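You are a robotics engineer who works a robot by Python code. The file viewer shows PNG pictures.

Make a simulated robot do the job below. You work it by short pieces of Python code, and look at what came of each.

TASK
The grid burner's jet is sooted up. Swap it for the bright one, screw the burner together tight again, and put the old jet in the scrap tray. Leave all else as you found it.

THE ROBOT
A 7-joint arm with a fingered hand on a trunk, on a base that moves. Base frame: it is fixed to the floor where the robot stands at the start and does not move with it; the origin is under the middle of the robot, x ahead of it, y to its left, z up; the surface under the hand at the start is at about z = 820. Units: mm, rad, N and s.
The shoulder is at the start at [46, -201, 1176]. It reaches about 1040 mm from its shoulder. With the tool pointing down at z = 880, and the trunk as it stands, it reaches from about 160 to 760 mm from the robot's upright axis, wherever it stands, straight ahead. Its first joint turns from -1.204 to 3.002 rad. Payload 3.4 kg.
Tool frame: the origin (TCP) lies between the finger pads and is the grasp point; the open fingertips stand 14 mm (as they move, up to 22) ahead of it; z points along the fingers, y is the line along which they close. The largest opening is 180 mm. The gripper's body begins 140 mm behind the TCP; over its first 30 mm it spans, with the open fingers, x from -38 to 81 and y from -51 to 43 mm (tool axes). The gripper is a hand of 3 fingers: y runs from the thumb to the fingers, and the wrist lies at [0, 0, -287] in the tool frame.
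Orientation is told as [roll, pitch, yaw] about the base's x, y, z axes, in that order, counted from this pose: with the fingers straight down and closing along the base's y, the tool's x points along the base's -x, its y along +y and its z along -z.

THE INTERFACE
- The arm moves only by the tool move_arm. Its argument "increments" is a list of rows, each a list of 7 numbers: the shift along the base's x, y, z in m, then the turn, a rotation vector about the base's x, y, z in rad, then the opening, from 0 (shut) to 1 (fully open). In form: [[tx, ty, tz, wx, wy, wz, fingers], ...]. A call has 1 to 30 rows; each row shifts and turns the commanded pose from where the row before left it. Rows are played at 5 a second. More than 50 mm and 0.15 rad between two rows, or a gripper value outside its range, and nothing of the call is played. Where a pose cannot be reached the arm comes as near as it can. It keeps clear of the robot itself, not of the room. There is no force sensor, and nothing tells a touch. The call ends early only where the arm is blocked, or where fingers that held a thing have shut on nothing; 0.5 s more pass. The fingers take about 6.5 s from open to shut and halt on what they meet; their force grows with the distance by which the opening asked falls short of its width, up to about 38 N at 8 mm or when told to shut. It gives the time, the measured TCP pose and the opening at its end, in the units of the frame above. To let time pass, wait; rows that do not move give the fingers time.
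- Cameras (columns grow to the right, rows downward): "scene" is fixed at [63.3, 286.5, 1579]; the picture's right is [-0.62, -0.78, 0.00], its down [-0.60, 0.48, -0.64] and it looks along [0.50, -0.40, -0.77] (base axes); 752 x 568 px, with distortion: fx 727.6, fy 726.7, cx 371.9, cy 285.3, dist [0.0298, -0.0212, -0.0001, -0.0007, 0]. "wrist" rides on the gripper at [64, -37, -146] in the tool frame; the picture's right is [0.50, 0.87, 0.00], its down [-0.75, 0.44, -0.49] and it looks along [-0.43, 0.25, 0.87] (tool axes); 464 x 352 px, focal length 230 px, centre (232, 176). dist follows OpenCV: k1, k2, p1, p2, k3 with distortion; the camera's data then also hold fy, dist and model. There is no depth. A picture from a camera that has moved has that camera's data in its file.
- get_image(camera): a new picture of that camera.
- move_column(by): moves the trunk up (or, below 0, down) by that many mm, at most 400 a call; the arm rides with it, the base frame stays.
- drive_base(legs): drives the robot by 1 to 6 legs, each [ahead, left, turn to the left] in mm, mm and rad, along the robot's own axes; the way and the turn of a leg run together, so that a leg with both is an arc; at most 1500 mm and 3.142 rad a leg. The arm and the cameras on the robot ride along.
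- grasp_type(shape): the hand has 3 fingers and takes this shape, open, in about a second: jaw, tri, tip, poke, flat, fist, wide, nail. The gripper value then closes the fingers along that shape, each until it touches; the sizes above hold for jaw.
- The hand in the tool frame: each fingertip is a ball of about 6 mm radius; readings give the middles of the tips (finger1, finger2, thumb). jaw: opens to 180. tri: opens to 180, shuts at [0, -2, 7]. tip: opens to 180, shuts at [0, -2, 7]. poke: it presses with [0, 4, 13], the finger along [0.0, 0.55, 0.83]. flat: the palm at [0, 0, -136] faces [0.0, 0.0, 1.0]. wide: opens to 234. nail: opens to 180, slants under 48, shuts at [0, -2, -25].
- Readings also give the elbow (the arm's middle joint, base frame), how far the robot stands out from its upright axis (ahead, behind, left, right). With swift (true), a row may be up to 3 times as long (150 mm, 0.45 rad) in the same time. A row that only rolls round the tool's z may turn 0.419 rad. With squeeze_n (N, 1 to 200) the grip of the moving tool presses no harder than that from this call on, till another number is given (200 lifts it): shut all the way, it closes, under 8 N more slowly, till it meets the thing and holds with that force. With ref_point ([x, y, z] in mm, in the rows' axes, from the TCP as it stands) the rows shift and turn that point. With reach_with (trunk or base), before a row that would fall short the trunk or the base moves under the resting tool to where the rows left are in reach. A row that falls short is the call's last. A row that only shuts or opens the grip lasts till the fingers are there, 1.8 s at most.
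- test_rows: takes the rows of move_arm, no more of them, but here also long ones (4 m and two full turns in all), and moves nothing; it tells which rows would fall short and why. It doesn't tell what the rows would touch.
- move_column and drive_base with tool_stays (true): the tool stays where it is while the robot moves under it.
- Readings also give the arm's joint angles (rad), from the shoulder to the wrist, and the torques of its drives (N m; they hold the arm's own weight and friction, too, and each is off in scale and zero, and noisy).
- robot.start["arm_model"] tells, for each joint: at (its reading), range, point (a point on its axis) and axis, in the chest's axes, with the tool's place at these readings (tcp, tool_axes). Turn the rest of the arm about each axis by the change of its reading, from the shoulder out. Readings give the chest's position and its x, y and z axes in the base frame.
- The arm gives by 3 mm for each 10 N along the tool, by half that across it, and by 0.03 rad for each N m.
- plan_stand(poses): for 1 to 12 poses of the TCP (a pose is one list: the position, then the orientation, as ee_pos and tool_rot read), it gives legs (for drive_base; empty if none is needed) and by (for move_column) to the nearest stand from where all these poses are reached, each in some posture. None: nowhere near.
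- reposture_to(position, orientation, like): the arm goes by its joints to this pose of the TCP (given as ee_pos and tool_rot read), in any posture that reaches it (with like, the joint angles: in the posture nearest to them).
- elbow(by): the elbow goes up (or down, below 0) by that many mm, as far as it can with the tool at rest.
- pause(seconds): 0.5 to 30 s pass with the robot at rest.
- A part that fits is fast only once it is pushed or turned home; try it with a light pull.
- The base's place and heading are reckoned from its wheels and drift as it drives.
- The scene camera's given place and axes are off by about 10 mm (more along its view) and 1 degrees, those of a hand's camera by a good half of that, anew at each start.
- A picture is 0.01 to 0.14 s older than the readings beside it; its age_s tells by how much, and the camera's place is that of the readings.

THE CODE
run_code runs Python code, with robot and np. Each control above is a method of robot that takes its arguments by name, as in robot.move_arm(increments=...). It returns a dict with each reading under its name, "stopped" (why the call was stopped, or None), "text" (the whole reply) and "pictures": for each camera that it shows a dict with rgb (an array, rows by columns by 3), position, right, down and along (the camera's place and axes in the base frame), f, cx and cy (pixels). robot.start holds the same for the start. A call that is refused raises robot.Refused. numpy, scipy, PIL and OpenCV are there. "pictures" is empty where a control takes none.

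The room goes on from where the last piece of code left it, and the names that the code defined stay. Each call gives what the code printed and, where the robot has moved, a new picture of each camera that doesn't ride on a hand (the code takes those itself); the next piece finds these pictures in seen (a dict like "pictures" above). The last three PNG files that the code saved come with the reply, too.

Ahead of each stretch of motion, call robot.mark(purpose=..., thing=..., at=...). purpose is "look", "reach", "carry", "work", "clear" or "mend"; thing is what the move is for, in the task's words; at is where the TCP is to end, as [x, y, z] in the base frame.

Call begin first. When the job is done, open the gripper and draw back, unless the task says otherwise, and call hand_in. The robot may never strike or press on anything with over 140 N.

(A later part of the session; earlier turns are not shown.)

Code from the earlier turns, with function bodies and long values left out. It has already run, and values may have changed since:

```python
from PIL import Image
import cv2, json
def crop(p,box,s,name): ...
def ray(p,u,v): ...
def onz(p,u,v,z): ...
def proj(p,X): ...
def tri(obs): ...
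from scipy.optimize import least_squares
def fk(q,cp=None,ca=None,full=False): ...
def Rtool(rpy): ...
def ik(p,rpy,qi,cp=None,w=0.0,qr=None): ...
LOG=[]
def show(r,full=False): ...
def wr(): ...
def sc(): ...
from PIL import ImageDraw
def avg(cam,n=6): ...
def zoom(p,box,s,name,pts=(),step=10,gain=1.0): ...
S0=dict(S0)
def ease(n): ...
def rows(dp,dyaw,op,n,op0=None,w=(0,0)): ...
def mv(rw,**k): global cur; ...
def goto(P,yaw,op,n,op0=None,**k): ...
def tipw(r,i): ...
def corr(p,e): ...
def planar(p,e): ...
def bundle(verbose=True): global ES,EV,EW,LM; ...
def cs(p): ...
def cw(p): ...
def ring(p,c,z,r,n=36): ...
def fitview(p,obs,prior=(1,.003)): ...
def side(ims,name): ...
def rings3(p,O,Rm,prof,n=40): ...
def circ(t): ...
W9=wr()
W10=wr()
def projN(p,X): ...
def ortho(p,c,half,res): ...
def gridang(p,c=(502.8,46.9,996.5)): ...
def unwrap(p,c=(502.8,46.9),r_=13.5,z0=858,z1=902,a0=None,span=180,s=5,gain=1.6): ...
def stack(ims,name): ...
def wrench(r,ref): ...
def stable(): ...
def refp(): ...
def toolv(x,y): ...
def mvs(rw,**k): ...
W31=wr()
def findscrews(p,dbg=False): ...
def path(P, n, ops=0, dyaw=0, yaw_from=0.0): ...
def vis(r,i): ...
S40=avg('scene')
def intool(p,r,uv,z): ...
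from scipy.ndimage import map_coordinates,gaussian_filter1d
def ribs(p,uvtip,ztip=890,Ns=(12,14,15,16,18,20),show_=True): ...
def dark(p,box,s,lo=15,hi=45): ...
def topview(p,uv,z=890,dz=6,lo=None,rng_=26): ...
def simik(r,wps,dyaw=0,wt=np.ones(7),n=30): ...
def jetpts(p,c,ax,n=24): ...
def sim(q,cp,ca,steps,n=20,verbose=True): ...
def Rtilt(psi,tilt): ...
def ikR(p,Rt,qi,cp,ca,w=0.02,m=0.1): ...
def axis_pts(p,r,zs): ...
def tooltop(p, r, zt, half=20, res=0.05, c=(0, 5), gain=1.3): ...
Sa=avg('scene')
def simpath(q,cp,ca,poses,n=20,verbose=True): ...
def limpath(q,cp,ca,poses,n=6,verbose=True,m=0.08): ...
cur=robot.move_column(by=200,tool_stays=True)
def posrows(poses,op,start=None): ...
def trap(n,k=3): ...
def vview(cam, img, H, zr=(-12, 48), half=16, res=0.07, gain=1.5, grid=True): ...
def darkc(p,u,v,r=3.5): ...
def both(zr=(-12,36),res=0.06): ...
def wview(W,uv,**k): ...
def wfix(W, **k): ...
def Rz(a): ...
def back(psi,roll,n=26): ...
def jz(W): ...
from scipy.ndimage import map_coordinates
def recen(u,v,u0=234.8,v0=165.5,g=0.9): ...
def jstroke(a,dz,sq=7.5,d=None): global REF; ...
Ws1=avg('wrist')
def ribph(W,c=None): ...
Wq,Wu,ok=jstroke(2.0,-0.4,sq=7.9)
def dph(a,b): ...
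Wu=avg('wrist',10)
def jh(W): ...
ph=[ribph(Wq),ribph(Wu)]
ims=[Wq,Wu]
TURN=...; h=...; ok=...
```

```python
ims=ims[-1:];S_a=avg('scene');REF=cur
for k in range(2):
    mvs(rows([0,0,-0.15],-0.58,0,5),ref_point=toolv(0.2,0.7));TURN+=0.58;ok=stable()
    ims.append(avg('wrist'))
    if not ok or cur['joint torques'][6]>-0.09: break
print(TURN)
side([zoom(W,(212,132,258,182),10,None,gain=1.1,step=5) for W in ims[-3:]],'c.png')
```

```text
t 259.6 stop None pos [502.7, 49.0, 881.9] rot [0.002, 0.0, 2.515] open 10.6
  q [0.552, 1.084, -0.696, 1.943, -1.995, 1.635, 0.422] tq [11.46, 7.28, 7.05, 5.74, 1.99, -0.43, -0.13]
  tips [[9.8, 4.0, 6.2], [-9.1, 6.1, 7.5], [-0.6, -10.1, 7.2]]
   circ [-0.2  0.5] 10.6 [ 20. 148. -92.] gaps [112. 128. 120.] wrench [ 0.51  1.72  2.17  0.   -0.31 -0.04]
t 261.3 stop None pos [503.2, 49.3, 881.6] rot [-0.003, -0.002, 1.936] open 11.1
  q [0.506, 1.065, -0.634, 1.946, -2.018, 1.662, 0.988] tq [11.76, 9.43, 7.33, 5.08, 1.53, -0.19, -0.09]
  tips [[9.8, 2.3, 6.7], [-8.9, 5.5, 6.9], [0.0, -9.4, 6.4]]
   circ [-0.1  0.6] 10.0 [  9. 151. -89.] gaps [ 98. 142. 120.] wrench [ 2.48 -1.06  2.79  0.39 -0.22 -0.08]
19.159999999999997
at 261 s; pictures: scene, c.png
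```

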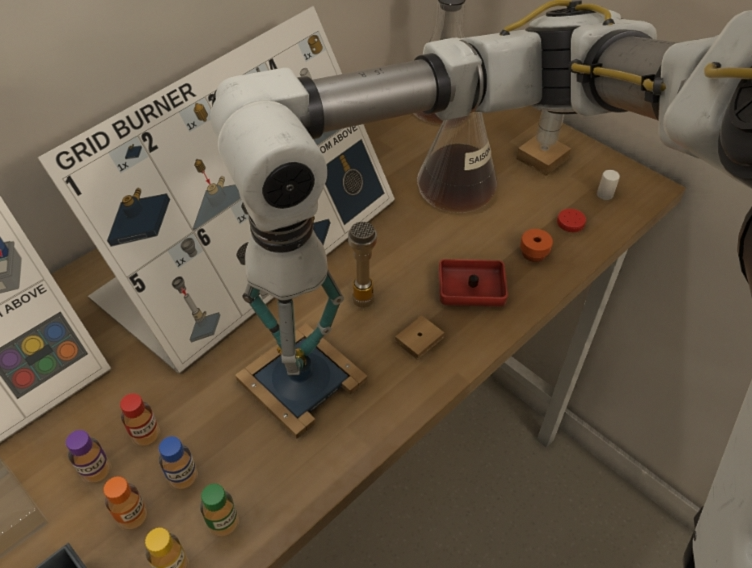

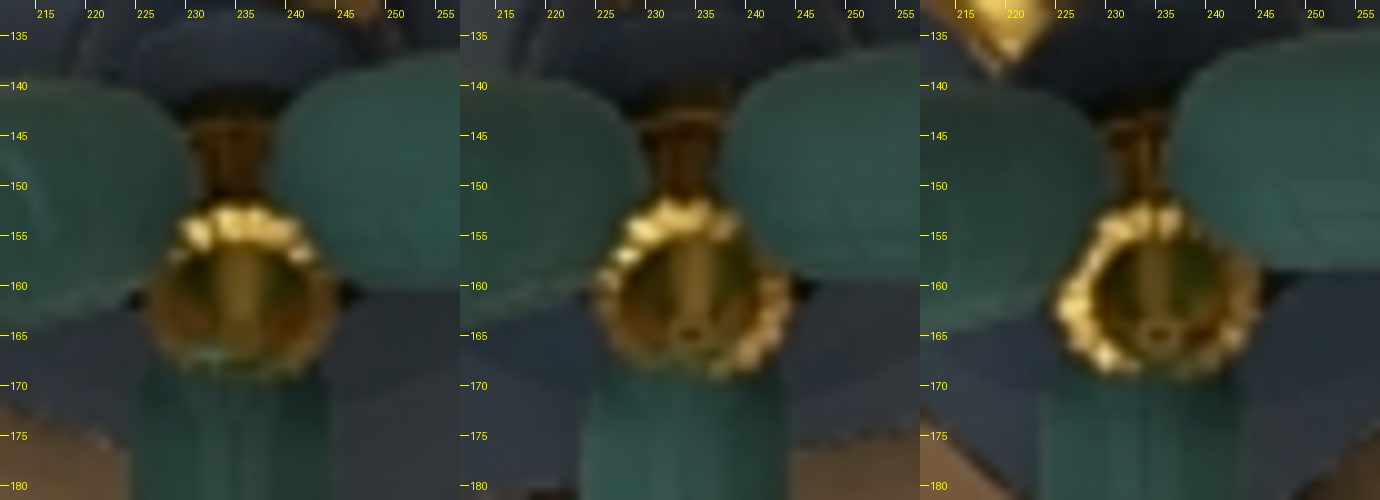

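```python
mv([[0,0,0,0,0,0,20/180]])
Wv=avg('wrist',10);Sv=avg('scene');Rv=cur
print(jh(Wv),ribph(Wv))
side([zoom(W,(212,132,258,182),10,None,gain=1.1,step=5,pts=[(234.8,165.3)]) for W in (ims[-1],Wv)],'c.png')
side([zoom(S,(230,315,375,440),4,None,step=20) for S in (Sa,Sv)],'a.png')
```

```text
t 262.8 stop None pos [502.2, 49.5, 881.4] rot [-0.004, -0.002, 1.934] open 21.1
  q [0.504, 1.065, -0.634, 1.946, -2.016, 1.66, 0.988] tq [12.68, 11.36, 7.84, 4.28, 0.82, -0.03, -0.2]
  tips [[13.4, 8.3, 6.7], [-13.6, 7.7, 6.8], [0.4, -16.0, 7.1]]
[14.2, 234.87, 164.2, 142.81, 21.39] (np.float64(0.023), np.float64(10.1))
at 263 s; pictures: scene, c.png, a.png
```

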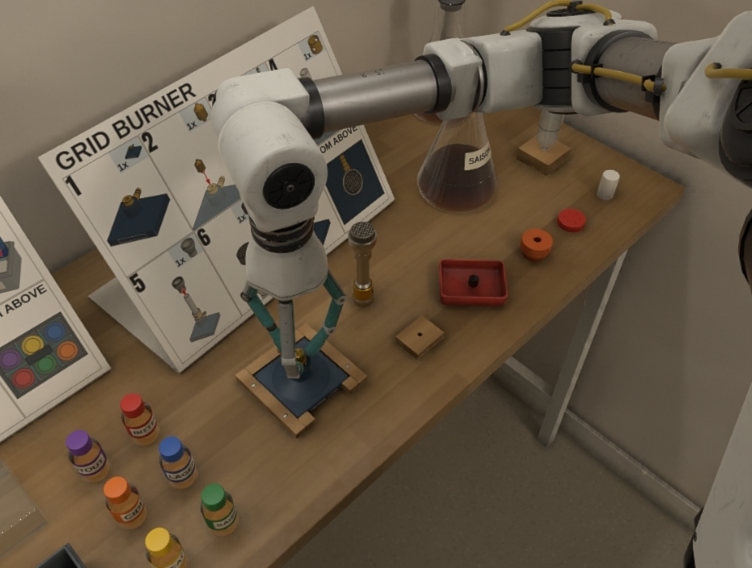

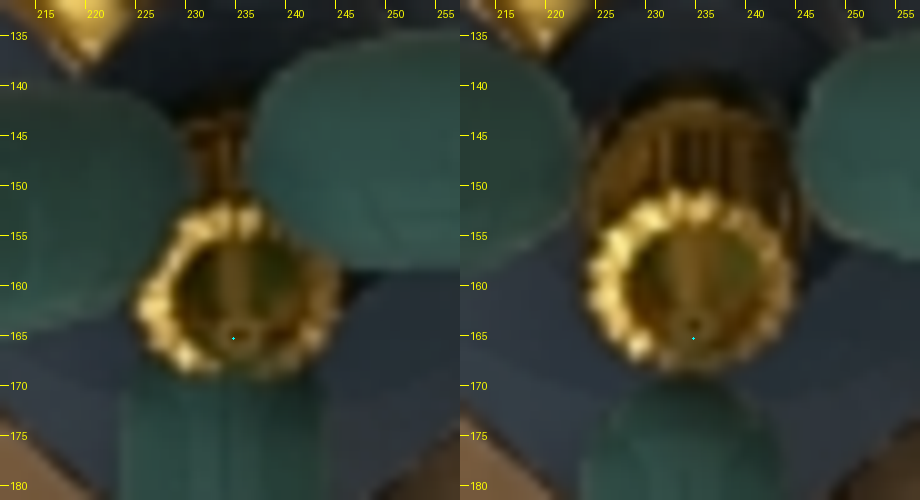

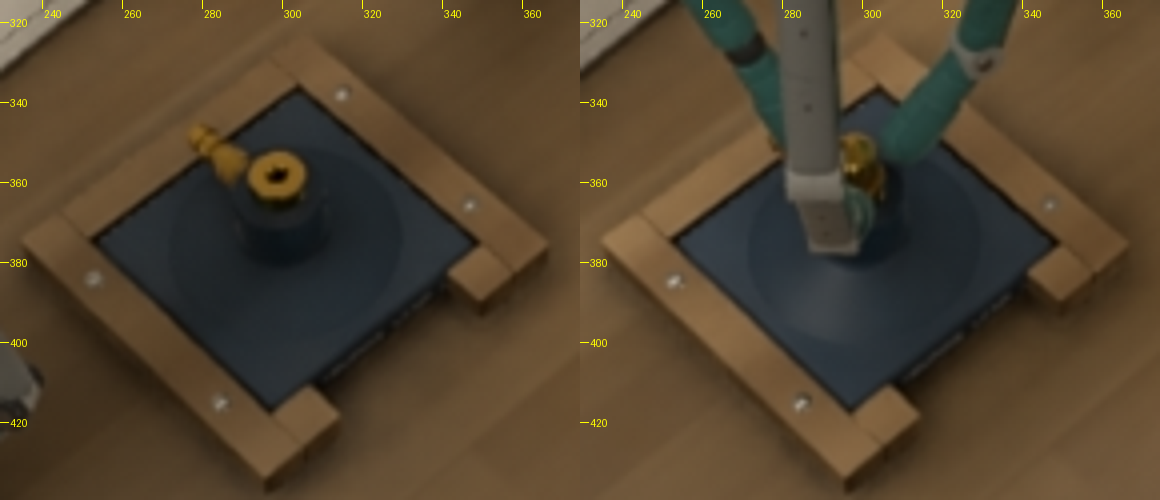

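```python
d=recen(234.9,164.0,v0=165.8)+[0,0,-0.3];REF=cur
mv([[*map(float,d/1000),0,0,0,20/180],[0,0,0,0,0,0,0]],squeeze_n=7.9);ok=stable()
ims=[avg('wrist')];rs=[cur]
if ok:
  for k in range(3):
    mv(rows([0,0,-0.05],-0.16,0,2),ref_point=toolv(0.2,0.7),squeeze_n=11.5);ok=stable()
    ims.append(avg('wrist'));rs.append(cur)
    if not ok or cur['joint torques'][6]>0.0: break
side([zoom(W,(217,137,253,177),10,None,gain=1.1,step=5) for W in ims],'c.png')
for W in ims: print(jh(W),ribph(W))
```

```text
t 264.0 stop None pos [502.7, 48.6, 881.8] rot [-0.003, -0.002, 1.936] open 12.4
  q [0.503, 1.066, -0.634, 1.946, -2.016, 1.658, 0.986] tq [13.01, 10.4, 8.06, 4.16, 0.7, -0.08, -0.24]
  tips [[9.1, 5.7, 7.1], [-9.0, 4.7, 6.8], [-0.4, -10.6, 5.8]]
   circ [ 0.3 -0.1] 10.5 [ 34. 153. -94.] gaps [128. 119. 113.] wrench [ 0.28  1.8  -0.24 -0.43 -0.01  0.04]
t 265.1 stop None pos [504.2, 48.3, 881.0] rot [0.001, -0.003, 1.778] open 12.5
  q [0.49, 1.059, -0.614, 1.941, -2.018, 1.665, 1.133] tq [12.99, 11.75, 8.33, 4.36, 0.85, 0.21, -0.19]
  tips [[9.8, 3.9, 7.4], [-8.4, 5.9, 6.3], [-0.1, -10.3, 6.2]]
   circ [0.2 0.1] 10.4 [ 22. 146. -91.] gaps [113. 124. 123.] wrench [ 0.07 -0.65  1.61 -0.06  0.   -0.01]
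t 266.1 stop None pos [504.0, 48.5, 881.1] rot [-0.002, -0.009, 1.619] open 12.6
  q [0.473, 1.056, -0.593, 1.948, -2.026, 1.667, 1.292] tq [12.79, 11.69, 8.41, 4.9, 1.04, 0.07, -0.1]
  tips [[9.8, 3.9, 7.4], [-7.4, 5.3, 6.0], [0.1, -11.6, 6.1]]
   circ [ 0.7 -1.2] 10.4 [ 29. 141. -93.] gaps [122. 112. 126.] wrench [-0.93 -0.77  2.09  0.13 -0.15 -0.1 ]
t 267.0 stop None pos [504.1, 48.0, 881.0] rot [-0.002, -0.006, 1.461] open 12.8
  q [0.463, 1.047, -0.576, 1.948, -2.035, 1.681, 1.443] tq [12.72, 11.63, 8.33, 4.35, 0.97, -0.03, -0.1]
  tips [[8.9, 4.4, 6.8], [-8.5, 6.5, 6.9], [0.1, -11.6, 6.1]]
   circ [-0.6 -0.8] 10.8 [ 29. 137. -87.] gaps [116. 108. 136.] wrench [-0.05 -0.45  1.13  0.14  0.06 -0.1 ]
[18.35, 234.17, 164.9, 142.99, 21.91] (np.float64(0.028), np.float64(9.0))
[21.22, 232.0, 166.79, 143.17, 23.62] (np.float64(0.011), np.float64(-0.5))
[30.66, 232.14, 166.23, 142.59, 23.64] (np.float64(0.02), np.float64(0.7))
[26.03, 233.89, 164.83, 143.01, 21.82] (np.float64(0.013), np.float64(7.7))
at 267 s; pictures: scene, c.png
```

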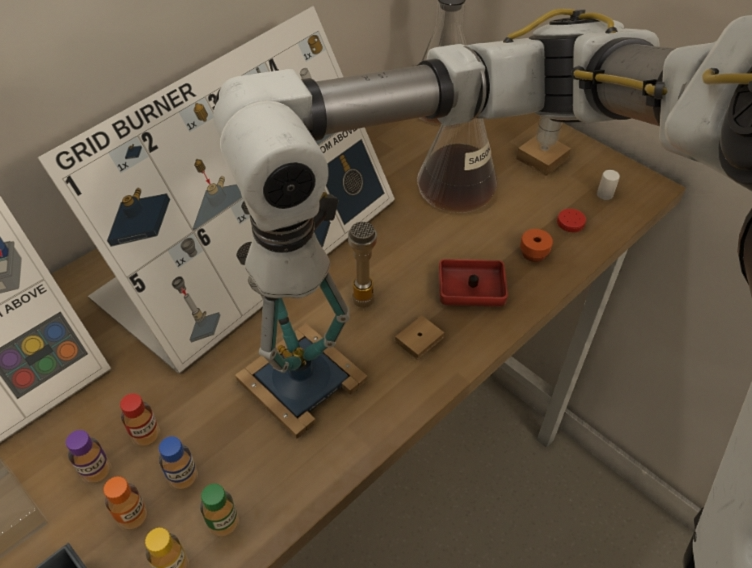

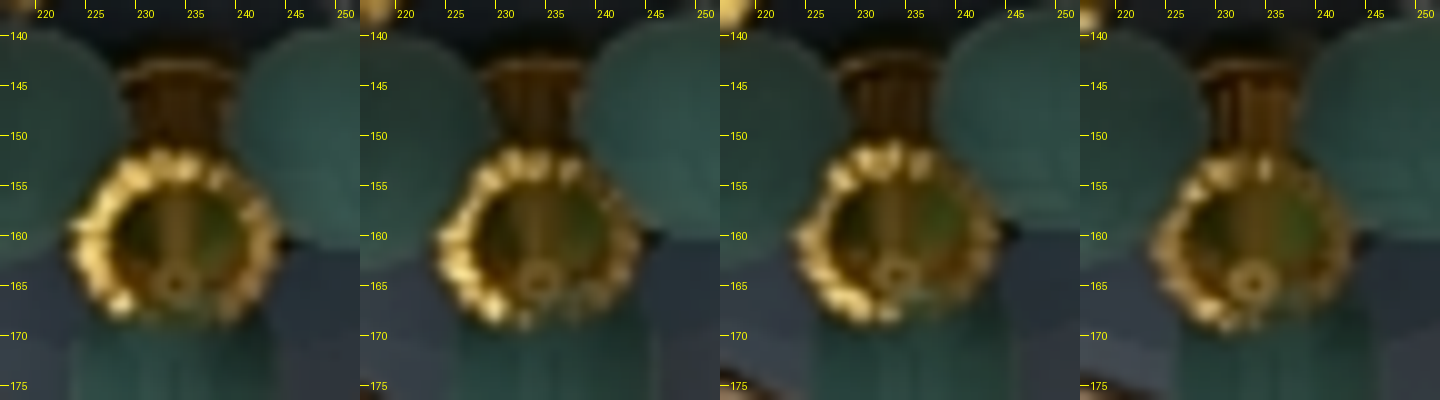

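```python
def tipnear(W,u0,v0):
    g=W['rgb'][...,0].astype(float);best=None;th=np.linspace(0,2*np.pi,24,endpoint=False)
    for u in np.arange(u0-.7,u0+.7,.04):
        for v in np.arange(v0-.7,v0+.7,.04):
            f=lambda r:np.median(map_coordinates(g,[v+r*np.sin(th)*.9,u+r*np.cos(th)],order=1))
            s=f(1.6)-0.4*f(3.1)-0.6*f(0.3)
            if best is None or s>best[0]:best=(s,u,v)
    return best[1:]
def rimstrip(W,uv,world=True):
    cam=cw(W);T=onz(cam,*uv,cam['position'][2]-141);C=T-[0,0,6.2]
    a0=0 if world else np.arctan2(cam['right'][1],cam['right'][0])
    A,Rr=np.meshgrid(a0+np.radians(np.arange(0,360,0.3)),np.arange(8.5,3.5,-0.04))
    P=C+np.stack([Rr*np.cos(A),Rr*np.sin(A),0*A],-1);q_=projN(cam,P).astype(np.float32)
    im=cv2.remap(W['rgb'],q_[...,0],q_[...,1],cv2.INTER_CUBIC)
    g=np.log(10+im[40:70,:,0].astype(float)).mean(0);g-=gaussian_filter1d(g,30,mode='wrap');z=(g*np.exp(16j*(A[0]-a0))).mean()
    print(np.round(uv,2),round(abs(z),3),round(np.degrees(np.angle(z))/16%22.5,1))
    I=Image.fromarray(im);D=ImageDraw.Draw(I)
    for k in range(16): D.line([k*75,0,k*75,10],fill='cyan')
    return I
nip=[Wv]+ims;uvs=[(234.9,164),(234.2,164.9),(234.5,165),(234.1,164),(233.9,164.8)]
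stack([rimstrip(W,tipnear(W,*uv)) for W,uv in zip(nip,uvs)],'a.png')
```

```text
[234.96 163.98] 0.03 17.0
[234.14 164.88] 0.03 15.5
[234.4  164.86] 0.024 15.6
[234.16 164.14] 0.037 11.0
[233.84 164.86] 0.014 9.2
at 267 s; pictures: a.png
```

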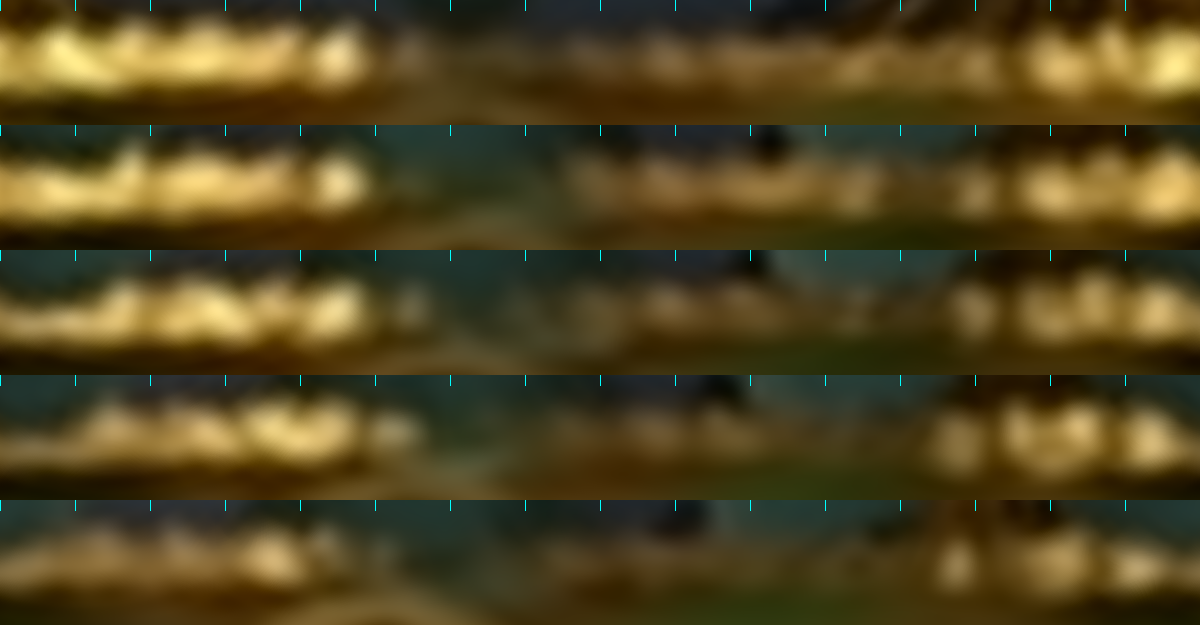

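```python
ims2=[]
for k in range(2):
    mv(rows([0,0,-0.1],-0.15,0,2),ref_point=toolv(0.0,0.0),squeeze_n=15);ok=stable()
    ims2.append(avg('wrist'))
    if not ok or cur['joint torques'][6]>0.03: break
side([zoom(W,(217,137,253,177),10,None,gain=1.1,step=5) for W in ims[-1:]+ims2],'c.png')
stack([rimstrip(W,tipnear(W,*jh(W)[1:3])) for W in ims[-1:]+ims2],'a.png')
```

```text
t 267.9 stop None pos [503.9, 48.7, 881.1] rot [-0.006, -0.003, 1.306] open 12.8
  q [0.454, 1.035, -0.562, 1.95, -2.047, 1.696, 1.595] tq [12.59, 11.9, 8.56, 4.43, 0.38, 0.6, -0.07]
  tips [[8.3, 6.5, 6.8], [-6.3, 4.9, 6.2], [0.1, -11.6, 6.1]]
   circ [ 1.8 -1.5] 10.3 [ 51. 142. -99.] gaps [150.  91. 119.] wrench [-0.12 -1.02  1.65 -0.37 -0.37 -0.13]
[233.87 164.85] 0.014 9.1
[233.72 164.14] 0.016 6.7
at 268 s; pictures: scene, c.png, a.png
```

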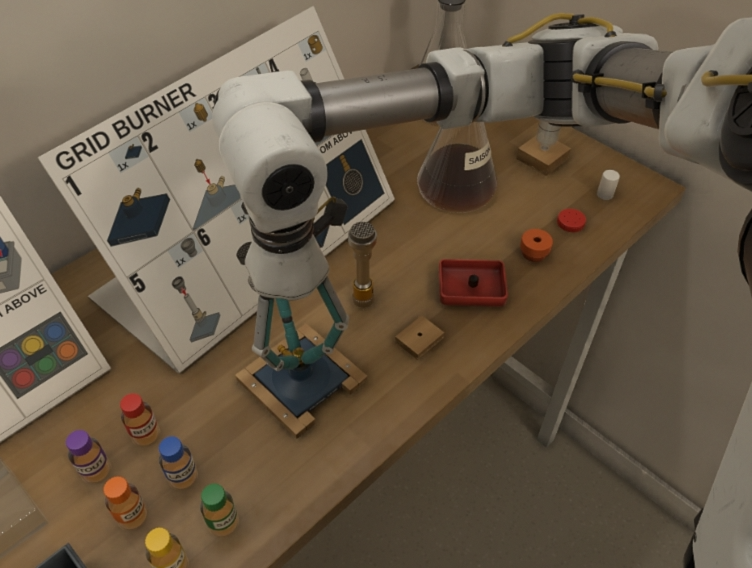

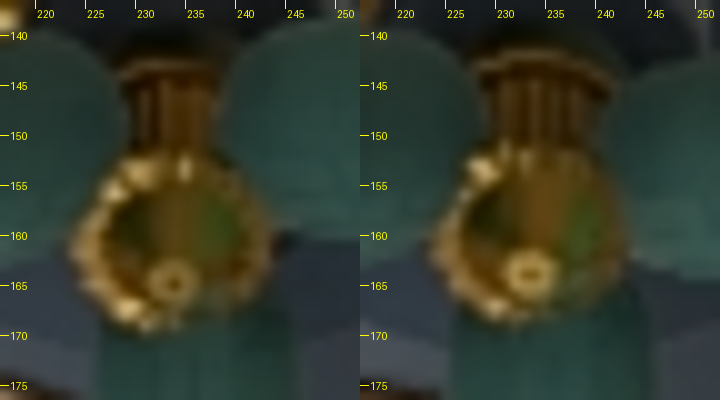

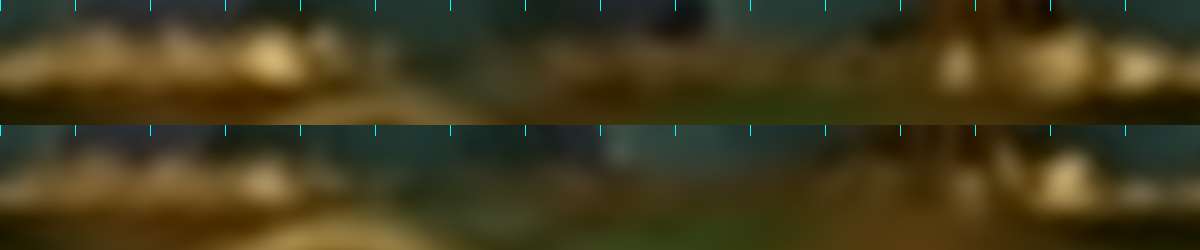

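```python
robot.mark(purpose='work',thing='bright jet (light pull)',at=[503.5,48,884])
mv([[0,0,0,0,0,0,0]]+rows([0,0,2.5],0,0,3),squeeze_n=3);stable()
Wx=avg('wrist');Sx=avg('scene');print(jh(ims2[-1]),jh(Wx))
side([zoom(W,(212,132,258,182),10,None,gain=1.1,step=5) for W in ims2[-1:]+[Wx]],'c.png')
side([zoom(S,(230,315,375,440),4,None,step=20) for S in (Sa,Sx)],'a.png')
```

```text
t 269.3 stop None pos [502.6, 47.8, 882.9] rot [-0.005, -0.003, 1.305] open 11.6
  q [0.454, 1.037, -0.56, 1.951, -2.046, 1.698, 1.599] tq [13.24, 11.36, 8.31, 4.64, 0.92, 0.39, -0.13]
  tips [[8.5, 6.5, 6.7], [-9.4, 3.1, 7.6], [-0.2, -11.3, 6.7]]
   circ [ 0.6 -0.7] 10.7 [ 42. 159. -94.] gaps [136. 117. 107.] wrench [-0.72 -0.21  2.31 -0.31 -0.13 -0.07]
[34.18, 233.54, 164.2, 142.07, 22.13] [32.37, 233.47, 164.2, 142.15, 22.05]
at 269 s; pictures: scene, c.png, a.png
```

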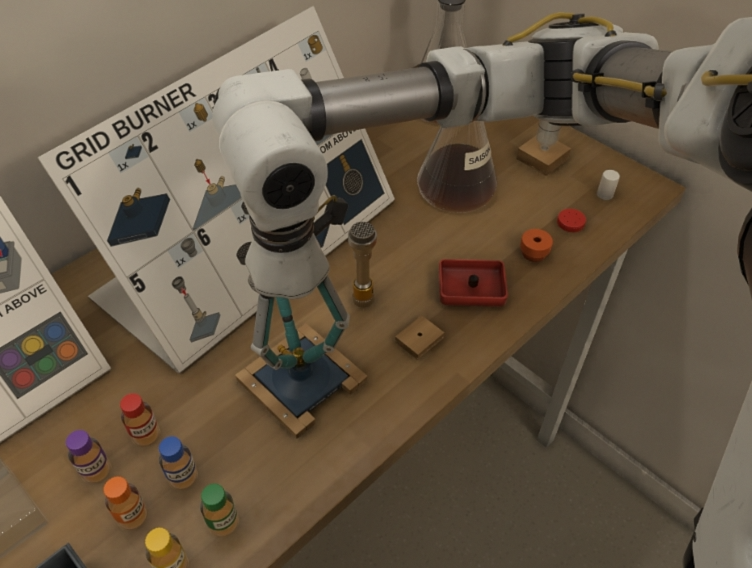

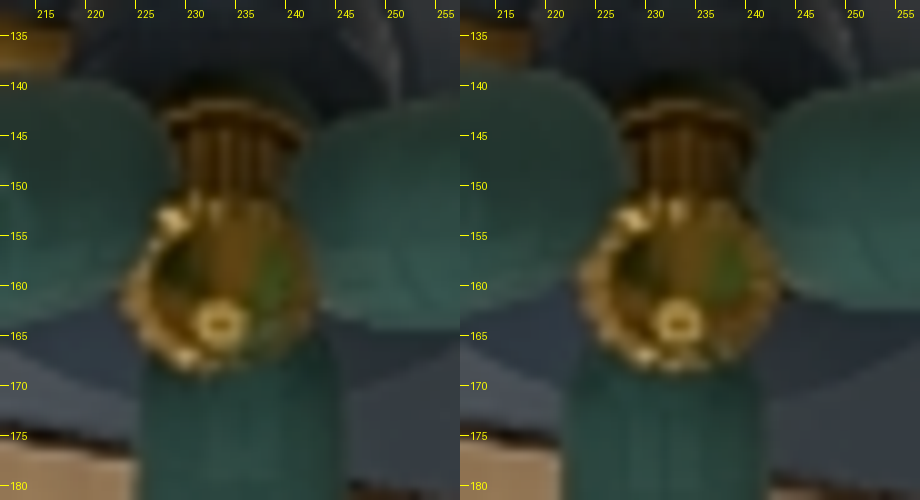

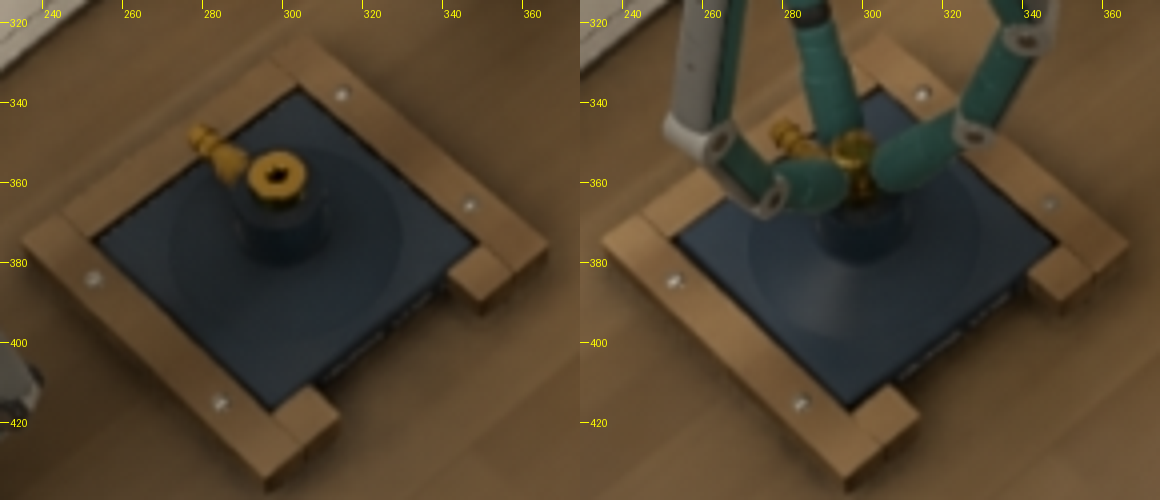

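```python
side([zoom(Sx,(335,212,395,312),8,None,gain=1.3),zoom(S0,(268,275,328,385),8,None,gain=1.3)],'a.png')
for i,r in enumerate(LOG):
    if 95<r['time']<135: print(i,r['time'],r['ee_pos'],r['tool_rot'][2],r['opening'],r['joint angles'][6])
q=np.array(cur['joint angles']);cp=np.array(cur['chest position']);ca=np.array(cur['chest axes']).T
ps=[([503,48,940],Rtool([0,0,1.6])),([515,10,990],Rtool([0,0,2.3])),([560,-94,990],Rtool([0,0,3.06])),([560,-94,880],Rtool([0,0,3.06])),([560,-94,930],Rtool([0,0,3.3])),([530,-20,965],Rtool([0,0,4.5])),([503,48,965],Rtool([0,0,5.6])),([503,48,922],Rtool([0,0,5.6])),([503,48,922],Rtool([0,0,3])),([503,48,922],Rtool([0,0,0.1]))]
_=limpath(q,cp,ca,ps,m=0.02)
print(robot.test_rows(increments=posrows(ps,0.3))['text'])
```

```text
45 97.7 [503.5, 46.1, 927.6] 3.054 14.0 -0.066
46 98.9 [504.5, 45.6, 933.5] 3.053 13.1 -0.068
47 103.5 [558.0, -94.0, 894.6] 3.064 12.7 -0.436
48 104.7 [559.1, -94.1, 879.9] 3.064 12.5 -0.443
49 105.2 [560.0, -92.8, 879.8] 3.064 13.1 -0.443
50 107.5 [560.2, -94.1, 900.2] 3.064 57.4 -0.435
51 112.4 [502.0, 46.9, 903.0] 0.11 23.9 2.913
52 113.7 [504.5, 49.4, 886.2] 0.11 21.6 2.918
53 115.0 [503.8, 47.1, 886.0] 0.11 10.4 2.916
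54 116.4 [503.9, 47.4, 886.4] 0.612 9.4 2.419
55 118.0 [505.1, 47.5, 887.4] 0.607 10.6 2.424
56 119.2 [505.0, 50.6, 889.6] 1.066 6.5 1.969
57 121.5 [503.2, 48.1, 886.8] 1.062 23.1 1.972
58 123.5 [504.7, 45.4, 883.7] 0.121 23.1 2.904
59 125.1 [503.2, 45.1, 882.6] 0.121 9.1 2.908
60 126.1 [503.3, 44.9, 882.4] 0.322 9.7 2.709
61 127.5 [503.8, 46.5, 882.2] 0.875 9.6 2.162
62 131.9 [503.2, 47.0, 882.7] -0.413 8.5 -2.815
63 133.3 [502.8, 45.8, 883.9] -0.416 22.0 -2.817
[503.  48. 940.] z [-0.  0. -1.] [ 0.56  1.07 -0.55  1.98 -1.94  1.78  1.33] e 0.0 sh [ 152. -138. 1320.] elb [ 465. -302. 1164.] wr [ 503.   48. 1227.] ax6 [-0.98  0.21 -0.  ]
[515.  10. 990.] z [-0.  0. -1.] [ 0.59  1.23 -0.53  2.02 -1.8   1.77  0.6 ] e 0.0 sh [ 152. -138. 1320.] elb [ 465. -338. 1214.] wr [ 515.   10. 1277.] ax6 [-0.97  0.24 -0.  ]
[560. -94. 990.] z [-0.  0. -1.] [ 0.42  1.66 -0.59  1.95 -1.56  1.38 -0.43] e 0.0 sh [ 152. -138. 1320.] elb [ 420. -415. 1344.] wr [ 560.  -94. 1277.] ax6 [-0.87  0.49 -0.  ]
[560. -94. 880.] z [-0.  0. -1.] [ 0.33  1.53 -0.69  1.87 -1.73  1.23 -0.42] e 0.0 sh [ 152. -138. 1320.] elb [ 431. -403. 1291.] wr [ 560.  -94. 1167.] ax6 [-0.88  0.48 -0.  ]
[560. -94. 930.] z [-0.  0. -1.] [ 0.37  1.59 -0.65  1.92 -1.65  1.29 -0.66] e 0.0 sh [ 152. -138. 1320.] elb [ 427. -409. 1319.] wr [ 560.  -94. 1217.] ax6 [-0.88  0.48 -0.  ]
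[530. -20. 965.] z [-0.  0. -1.] [ 0.55  1.36 -0.61  1.99 -1.76  1.6  -1.67] e 0.0 sh [ 152. -138. 1320.] elb [ 453. -369. 1248.] wr [ 530.  -20. 1252.] ax6 [-0.95  0.31 -0.  ]
[503.  48. 965.] z [-0.  0. -1.] [ 0.73  1.14 -0.72  1.99 -1.85  1.74 -2.63] e 0.0 sh [ 152. -138. 1320.] elb [ 479. -305. 1201.] wr [ 503.   48. 1252.] ax6 [-0.99  0.17 -0.  ]
[503.  48. 922.] z [-0.  0. -1.] [ 0.66  1.13 -0.75  1.96 -1.91  1.66 -2.64] e 0.0 sh [ 152. -138. 1320.] elb [ 473. -307. 1189.] wr [ 503.   48. 1209.] ax6 [-0.98  0.18 -0.  ]
[503.  48. 922.] z [-0.  0. -1.] [ 0.47  1.02 -0.47  1.97 -2.01  1.8  -0.11] e 0.0 sh [ 152. -138. 1320.] elb [ 453. -299. 1141.] wr [ 503.   48. 1209.] ax6 [-0.97  0.25 -0.  ]
[503.  48. 922.] z [-0.  0. -1.] [ 0.33  0.84 -0.21  1.99 -2.16  1.99  2.68] e 0.0 sh [ 152. -138. 1320.] elb [ 422. -277. 1082.] wr [ 503.   48. 1209.] ax6 [-0.93  0.35 -0.  ]
every row is in reach
fingertips at the last pose, as now bent (base frame): [[494.0, 53.0, 916.0], [513.0, 53.0, 916.0], [505.0, 36.0, 916.0]]
at 269 s; pictures: scene, a.png
```

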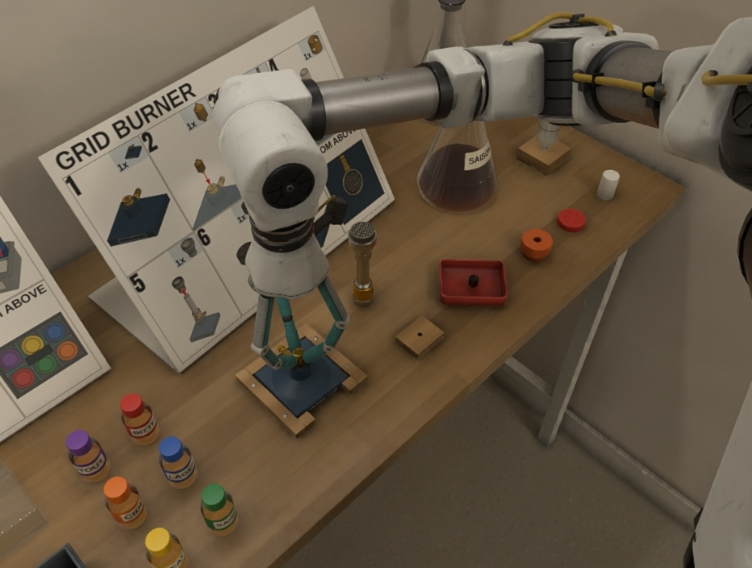

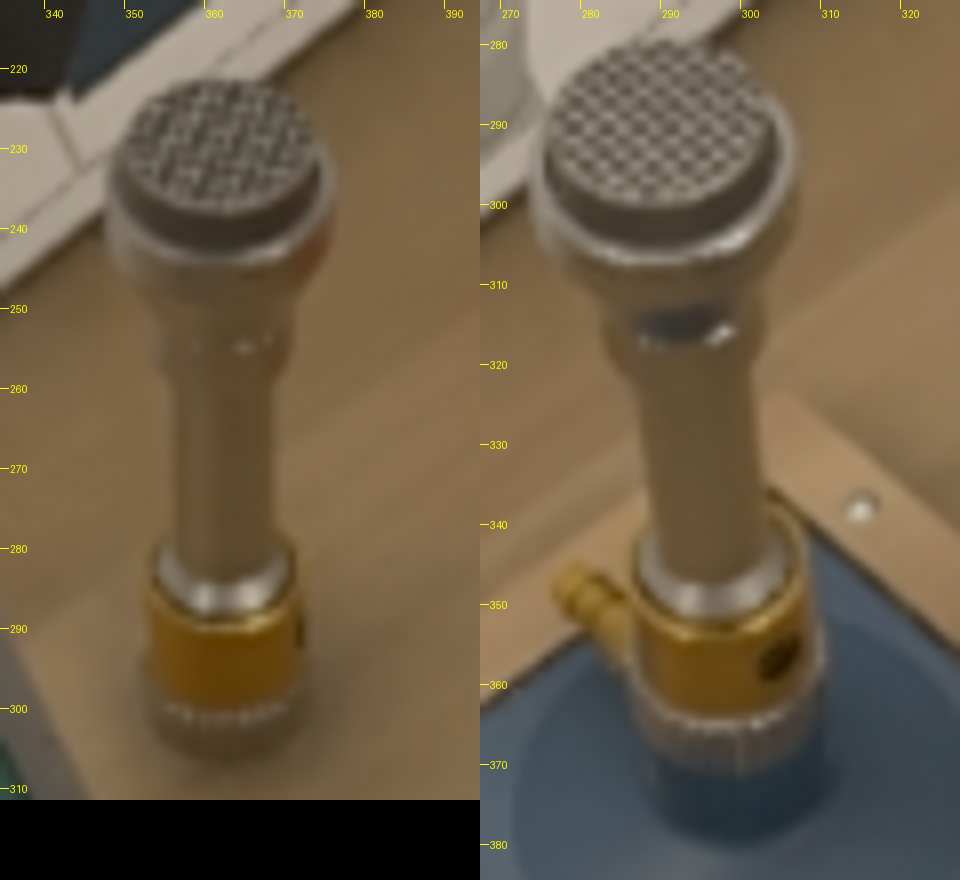

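```python
robot.mark(purpose='clear',thing='bright jet',at=[503,48,882])
mv([[0,0,-0.0012,0,0,0,0],[0,0,0,0,0,0,26/180]])
Wy=avg('wrist');Sy=avg('scene');print(jh(Wy))
robot.mark(purpose='reach',thing='burner barrel',at=[559.7,-94,880])
p0=np.array(cur['ee_pos'])
rw=path([np.array([503,47,945])-p0,np.array([520,5,990])-p0,np.array([559.7,-94,990])-p0,np.array([559.7,-94,978])-p0],29,ops=[28,50,62,62,62,62],dyaw=4.15)
print(np.abs(np.array(rw)).max(0));t=robot.test_rows(increments=rw)['text'];print(t)
if 'every row' in t:
    mv(rw);print(cur['elbow'])
    Wz,Sz=both();Rz_=cur
    side([zoom(Wy,(195,110,275,200),7,None),zoom(Wz,(185,100,285,200),6.3,None,pts=[proj(cw(Wz),[559.7,-94,957])])],'c.png')
    side([zoom(S,(265,325,335,395),7,None,gain=1.2) for S in (S40,Sz)],'a.png')
```

```text
t 270.9 stop None pos [502.3, 48.3, 882.6] rot [-0.005, -0.003, 1.304] open 25.1
  q [0.456, 1.035, -0.562, 1.951, -2.047, 1.7, 1.6] tq [12.2, 10.44, 7.68, 4.6, 0.79, -0.01, -0.19]
  tips [[16.9, 9.6, 8.1], [-17.3, 9.4, 6.3], [-1.1, -19.9, 7.9]]
[18.95, 232.49, 166.23, 142.69, 23.54]
[0.00408993 0.01019153 0.0092639  0.         0.         0.14310345
 0.34444444]
every row is in reach
fingertips at the last pose, as now bent (base frame): [[556.0, -75.0, 970.0], [579.0, -100.0, 971.0], [546.0, -108.0, 970.0]]
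t 277.1 stop None pos [559.4, -94.7, 977.5] rot [-0.002, 0.004, -0.823] open 59.2
  q [0.513, 1.634, -0.686, 1.957, -1.592, 1.384, -2.813] tq [8.06, 14.62, 8.56, 0.62, 0.7, -0.08, -0.22]
  tips [[32.1, 17.8, 8.1], [-32.8, 18.7, 7.5], [0.3, -38.1, 8.2]]
[419.5, -412.1, 1338.0]
at 277 s; pictures: scene, c.png, a.png
```

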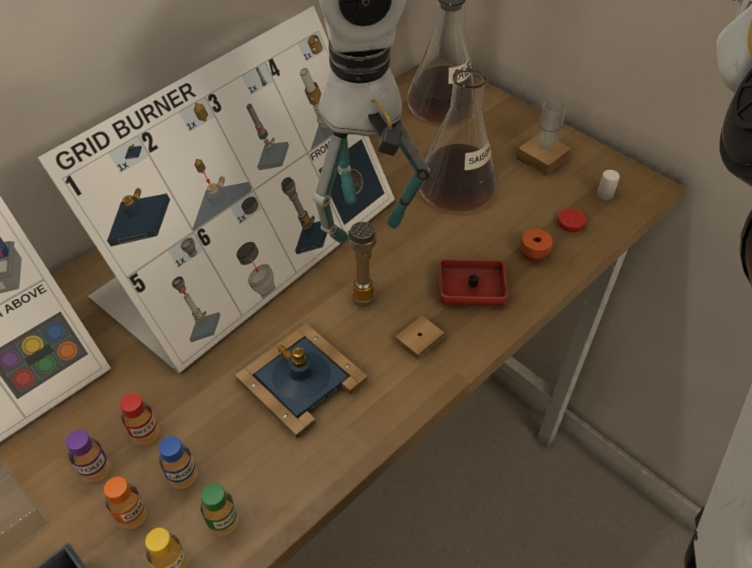

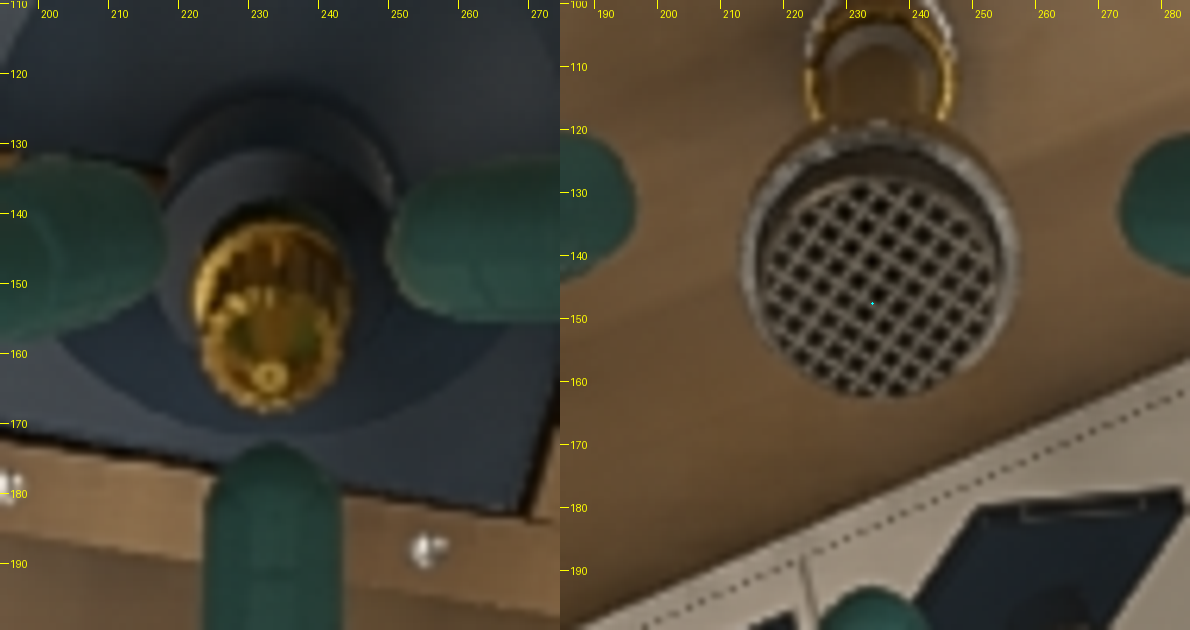

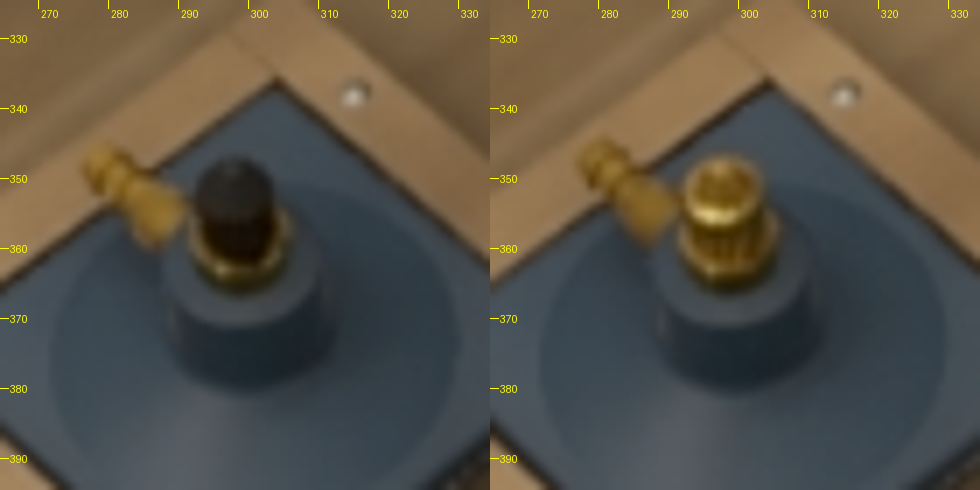

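```python
G=onz(cw(Wz),235.2,144.8,953);print(G);print(gridang(cw(Wz),G))
mv(path([[0.3,0.6,-40],[0.3,0.6,-97.5]],11,ops=[62,62,62,62,56,44,34]))
W100,S100=both();R100=cur
side([zoom(W,(185,90,285,290),4,None,pts=[(234.8,v) for v in range(100,290,10)]) for W in (W9,W10,W100)],'c.png')
```

```text
[559.13557821 -92.89858604 953.        ]
(38.6, 3.17)
t 279.9 stop None pos [560.8, -94.0, 880.6] rot [-0.003, -0.004, -0.827] open 35.4
  q [0.417, 1.524, -0.775, 1.883, -1.74, 1.243, -2.796] tq [9.45, 15.23, 8.66, 1.66, 0.7, 0.06, -0.22]
  tips [[19.1, 12.2, 6.6], [-19.9, 12.0, 6.9], [-0.2, -22.7, 7.7]]
at 280 s; pictures: scene, c.png
```

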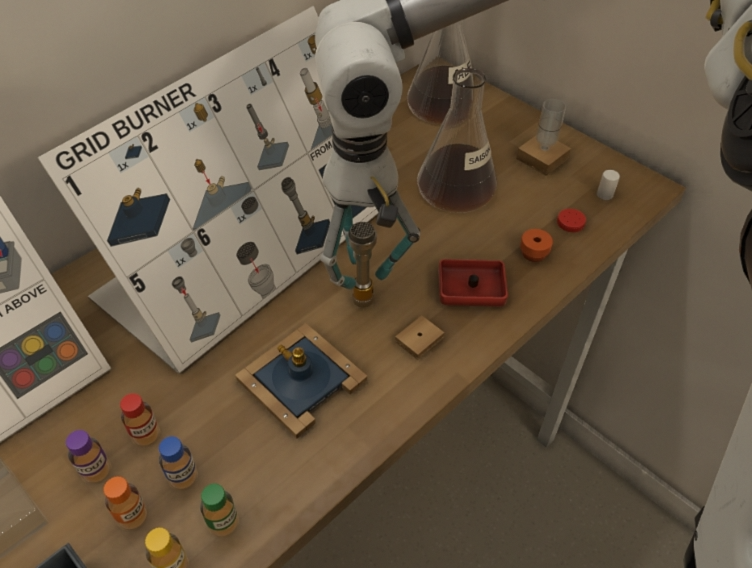

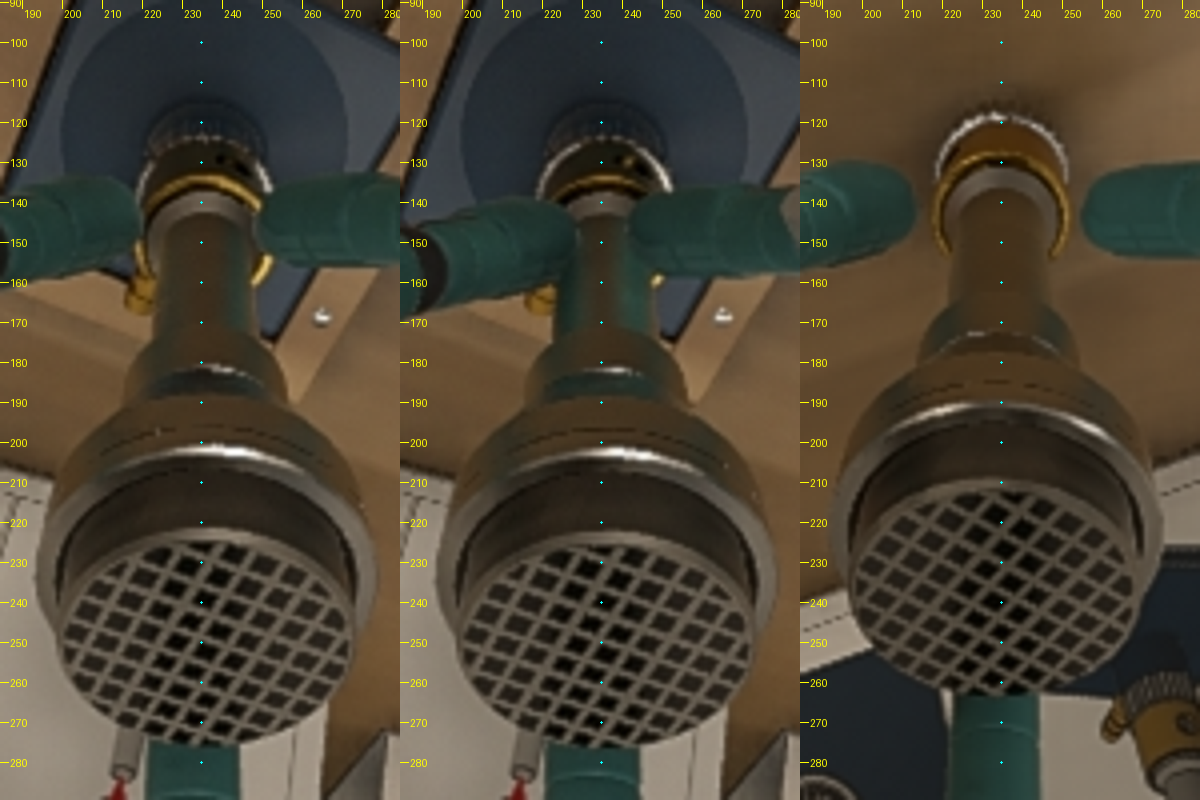

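```python
# camera in tool axes, from the calibrated model
def camtool(W,r):
    c=cw(W);Rt=Rtool(r['tool_rot']);o=dict(c)
    Rn=np.array([W['right'],W['down'],W['along']]).T
    ri=np.array([0.5,0.866,0]);al=np.array([-0.428,0.247,0.869]);al/=np.linalg.norm(al);dn=np.cross(al,ri);N=np.array([ri,dn,al]).T
    M=N@Rn.T
    o['position']=np.array([64,-37,-146.])+M@(np.array(c['position'])-np.array(W['position']))
    for k in('right','down','along'):o[k]=M@np.array(c[k])
    return o
CT=camtool(W100,R100);print(CT['position'],proj(CT,[0,0,-5]),proj(CT,[0,0,7]))
def barrelpts(x,y,zt,tx=0,ty=0):
    # grid rim (top at tool z=zt) and the near half of the collar's upper rim
    th=np.linspace(0,2*np.pi,36,endpoint=False);A=np.stack([x+tx+15.5*np.cos(th),y+ty+15.5*np.sin(th),0*th+zt],1)
    t2=np.radians(-30+np.linspace(-100,100,15));B=np.stack([x+12.9*np.cos(t2),y+12.9*np.sin(t2),0*t2+zt+99.3],1)
    return projN(CT,np.vstack([A,B]))
def fitb(gu,gnear,gfar,cu,cv):
    e=np.array([0.866,-0.5,0])
    def f(p):
        c=np.array([p[0],p[1],p[2]]);a=proj(CT,c+15.5*e);b=proj(CT,c-15.5*e);k=proj(CT,c+[0,0,99.3]+12.9*e)
        return [(a[0]+b[0])/2-gu,(a[1]+b[1])/2-(gnear+gfar)/2,k[0]-cu,k[1]-cv]
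    s=least_squares(f,[0,0,-78]);return s.x.round(2),s.fun.round(1)
print(fitb(236.3,222,276,235.5,134.0),fitb(233.3,209,263.3,234.5,128.3))
side([zoom(W,(185,110,285,290),4.5,None,pts=barrelpts(*p)) for W,p in ((W9,fitb(236.3,222,276,235.5,134.0)[0]),(W31,(0,0,-78)),(W100,fitb(233.3,209,263.3,234.5,128.3)[0]))],'c.png')
```

```text
[  60.35767716  -35.04197605 -144.76795544] [234.17859927 162.86448024] [234.27557806 155.44484574]
(array([ 7.000e-02,  1.270e+00, -8.131e+01]), array([-0.3, -0. ,  0.6,  0. ])) (array([  2.18,  -1.27, -77.56]), array([-0.1, -0. ,  0.2,  0. ]))
at 280 s; pictures: c.png
```

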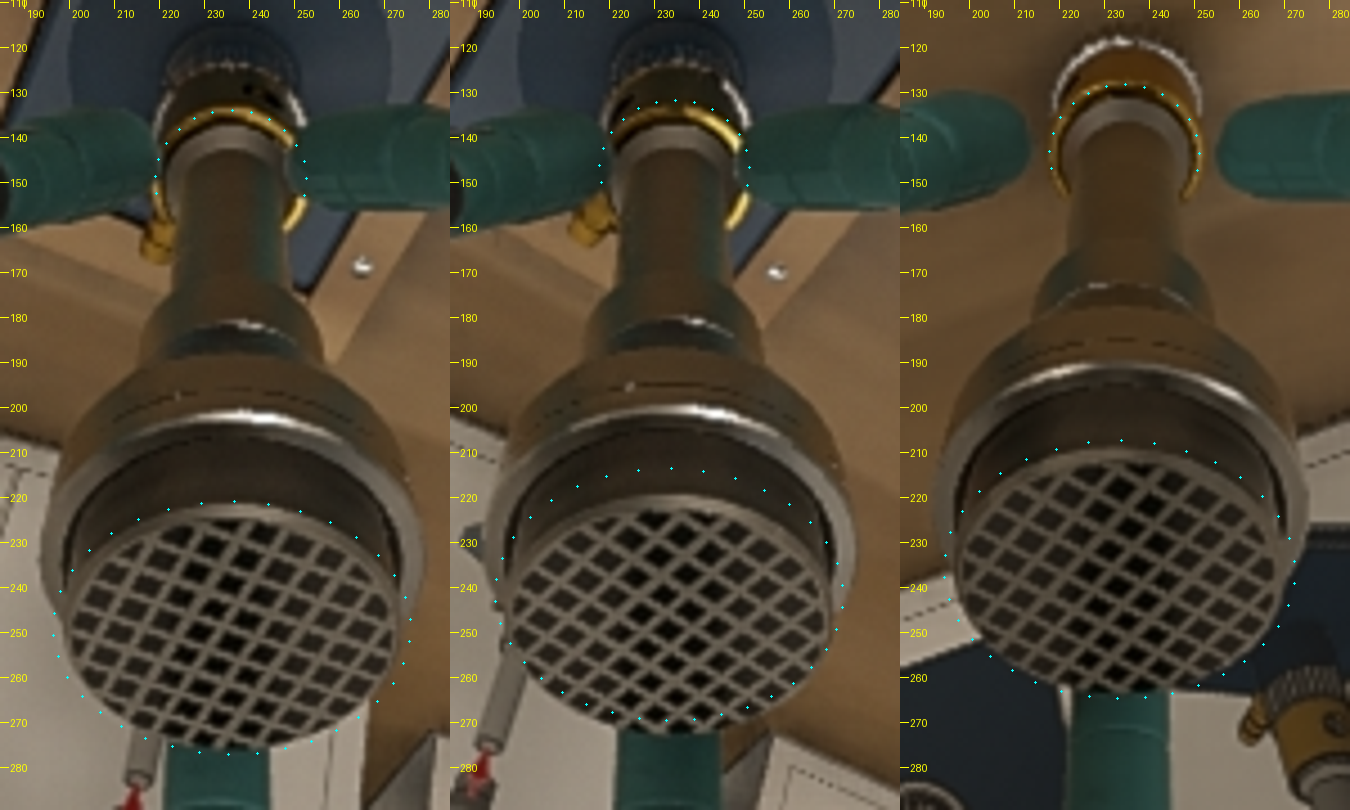

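```python
REF=cur
mv(rows(np.array(toolv(2.2,-1.5))+[0,0,-2],0,24,3,op0=34)+[[0,0,0,0,0,0,0]],squeeze_n=7.5);stable()
W101,S101=both();R101=cur
side([zoom(W,(185,110,285,290),4.5,None,pts=barrelpts(0,0.3,-79.5)) for W in (W10,W101)],'c.png')
```

```text
t 281.9 stop None pos [558.4, -92.8, 878.4] rot [-0.003, -0.004, -0.827] open 14.3
  q [0.415, 1.522, -0.778, 1.89, -1.747, 1.239, -2.787] tq [9.49, 15.29, 8.15, 2.18, 0.81, -0.04, -0.16]
  tips [[13.4, 6.7, 6.8], [-12.0, 5.8, 6.2], [0.0, -7.3, 6.3]]
   circ [0.7 5.4] 12.7 [  6. 178. -93.] gaps [ 99. 172.  89.] wrench [-1.09 -0.24 -0.2   0.18 -0.23 -0.06]
at 282 s; pictures: scene, c.png
```

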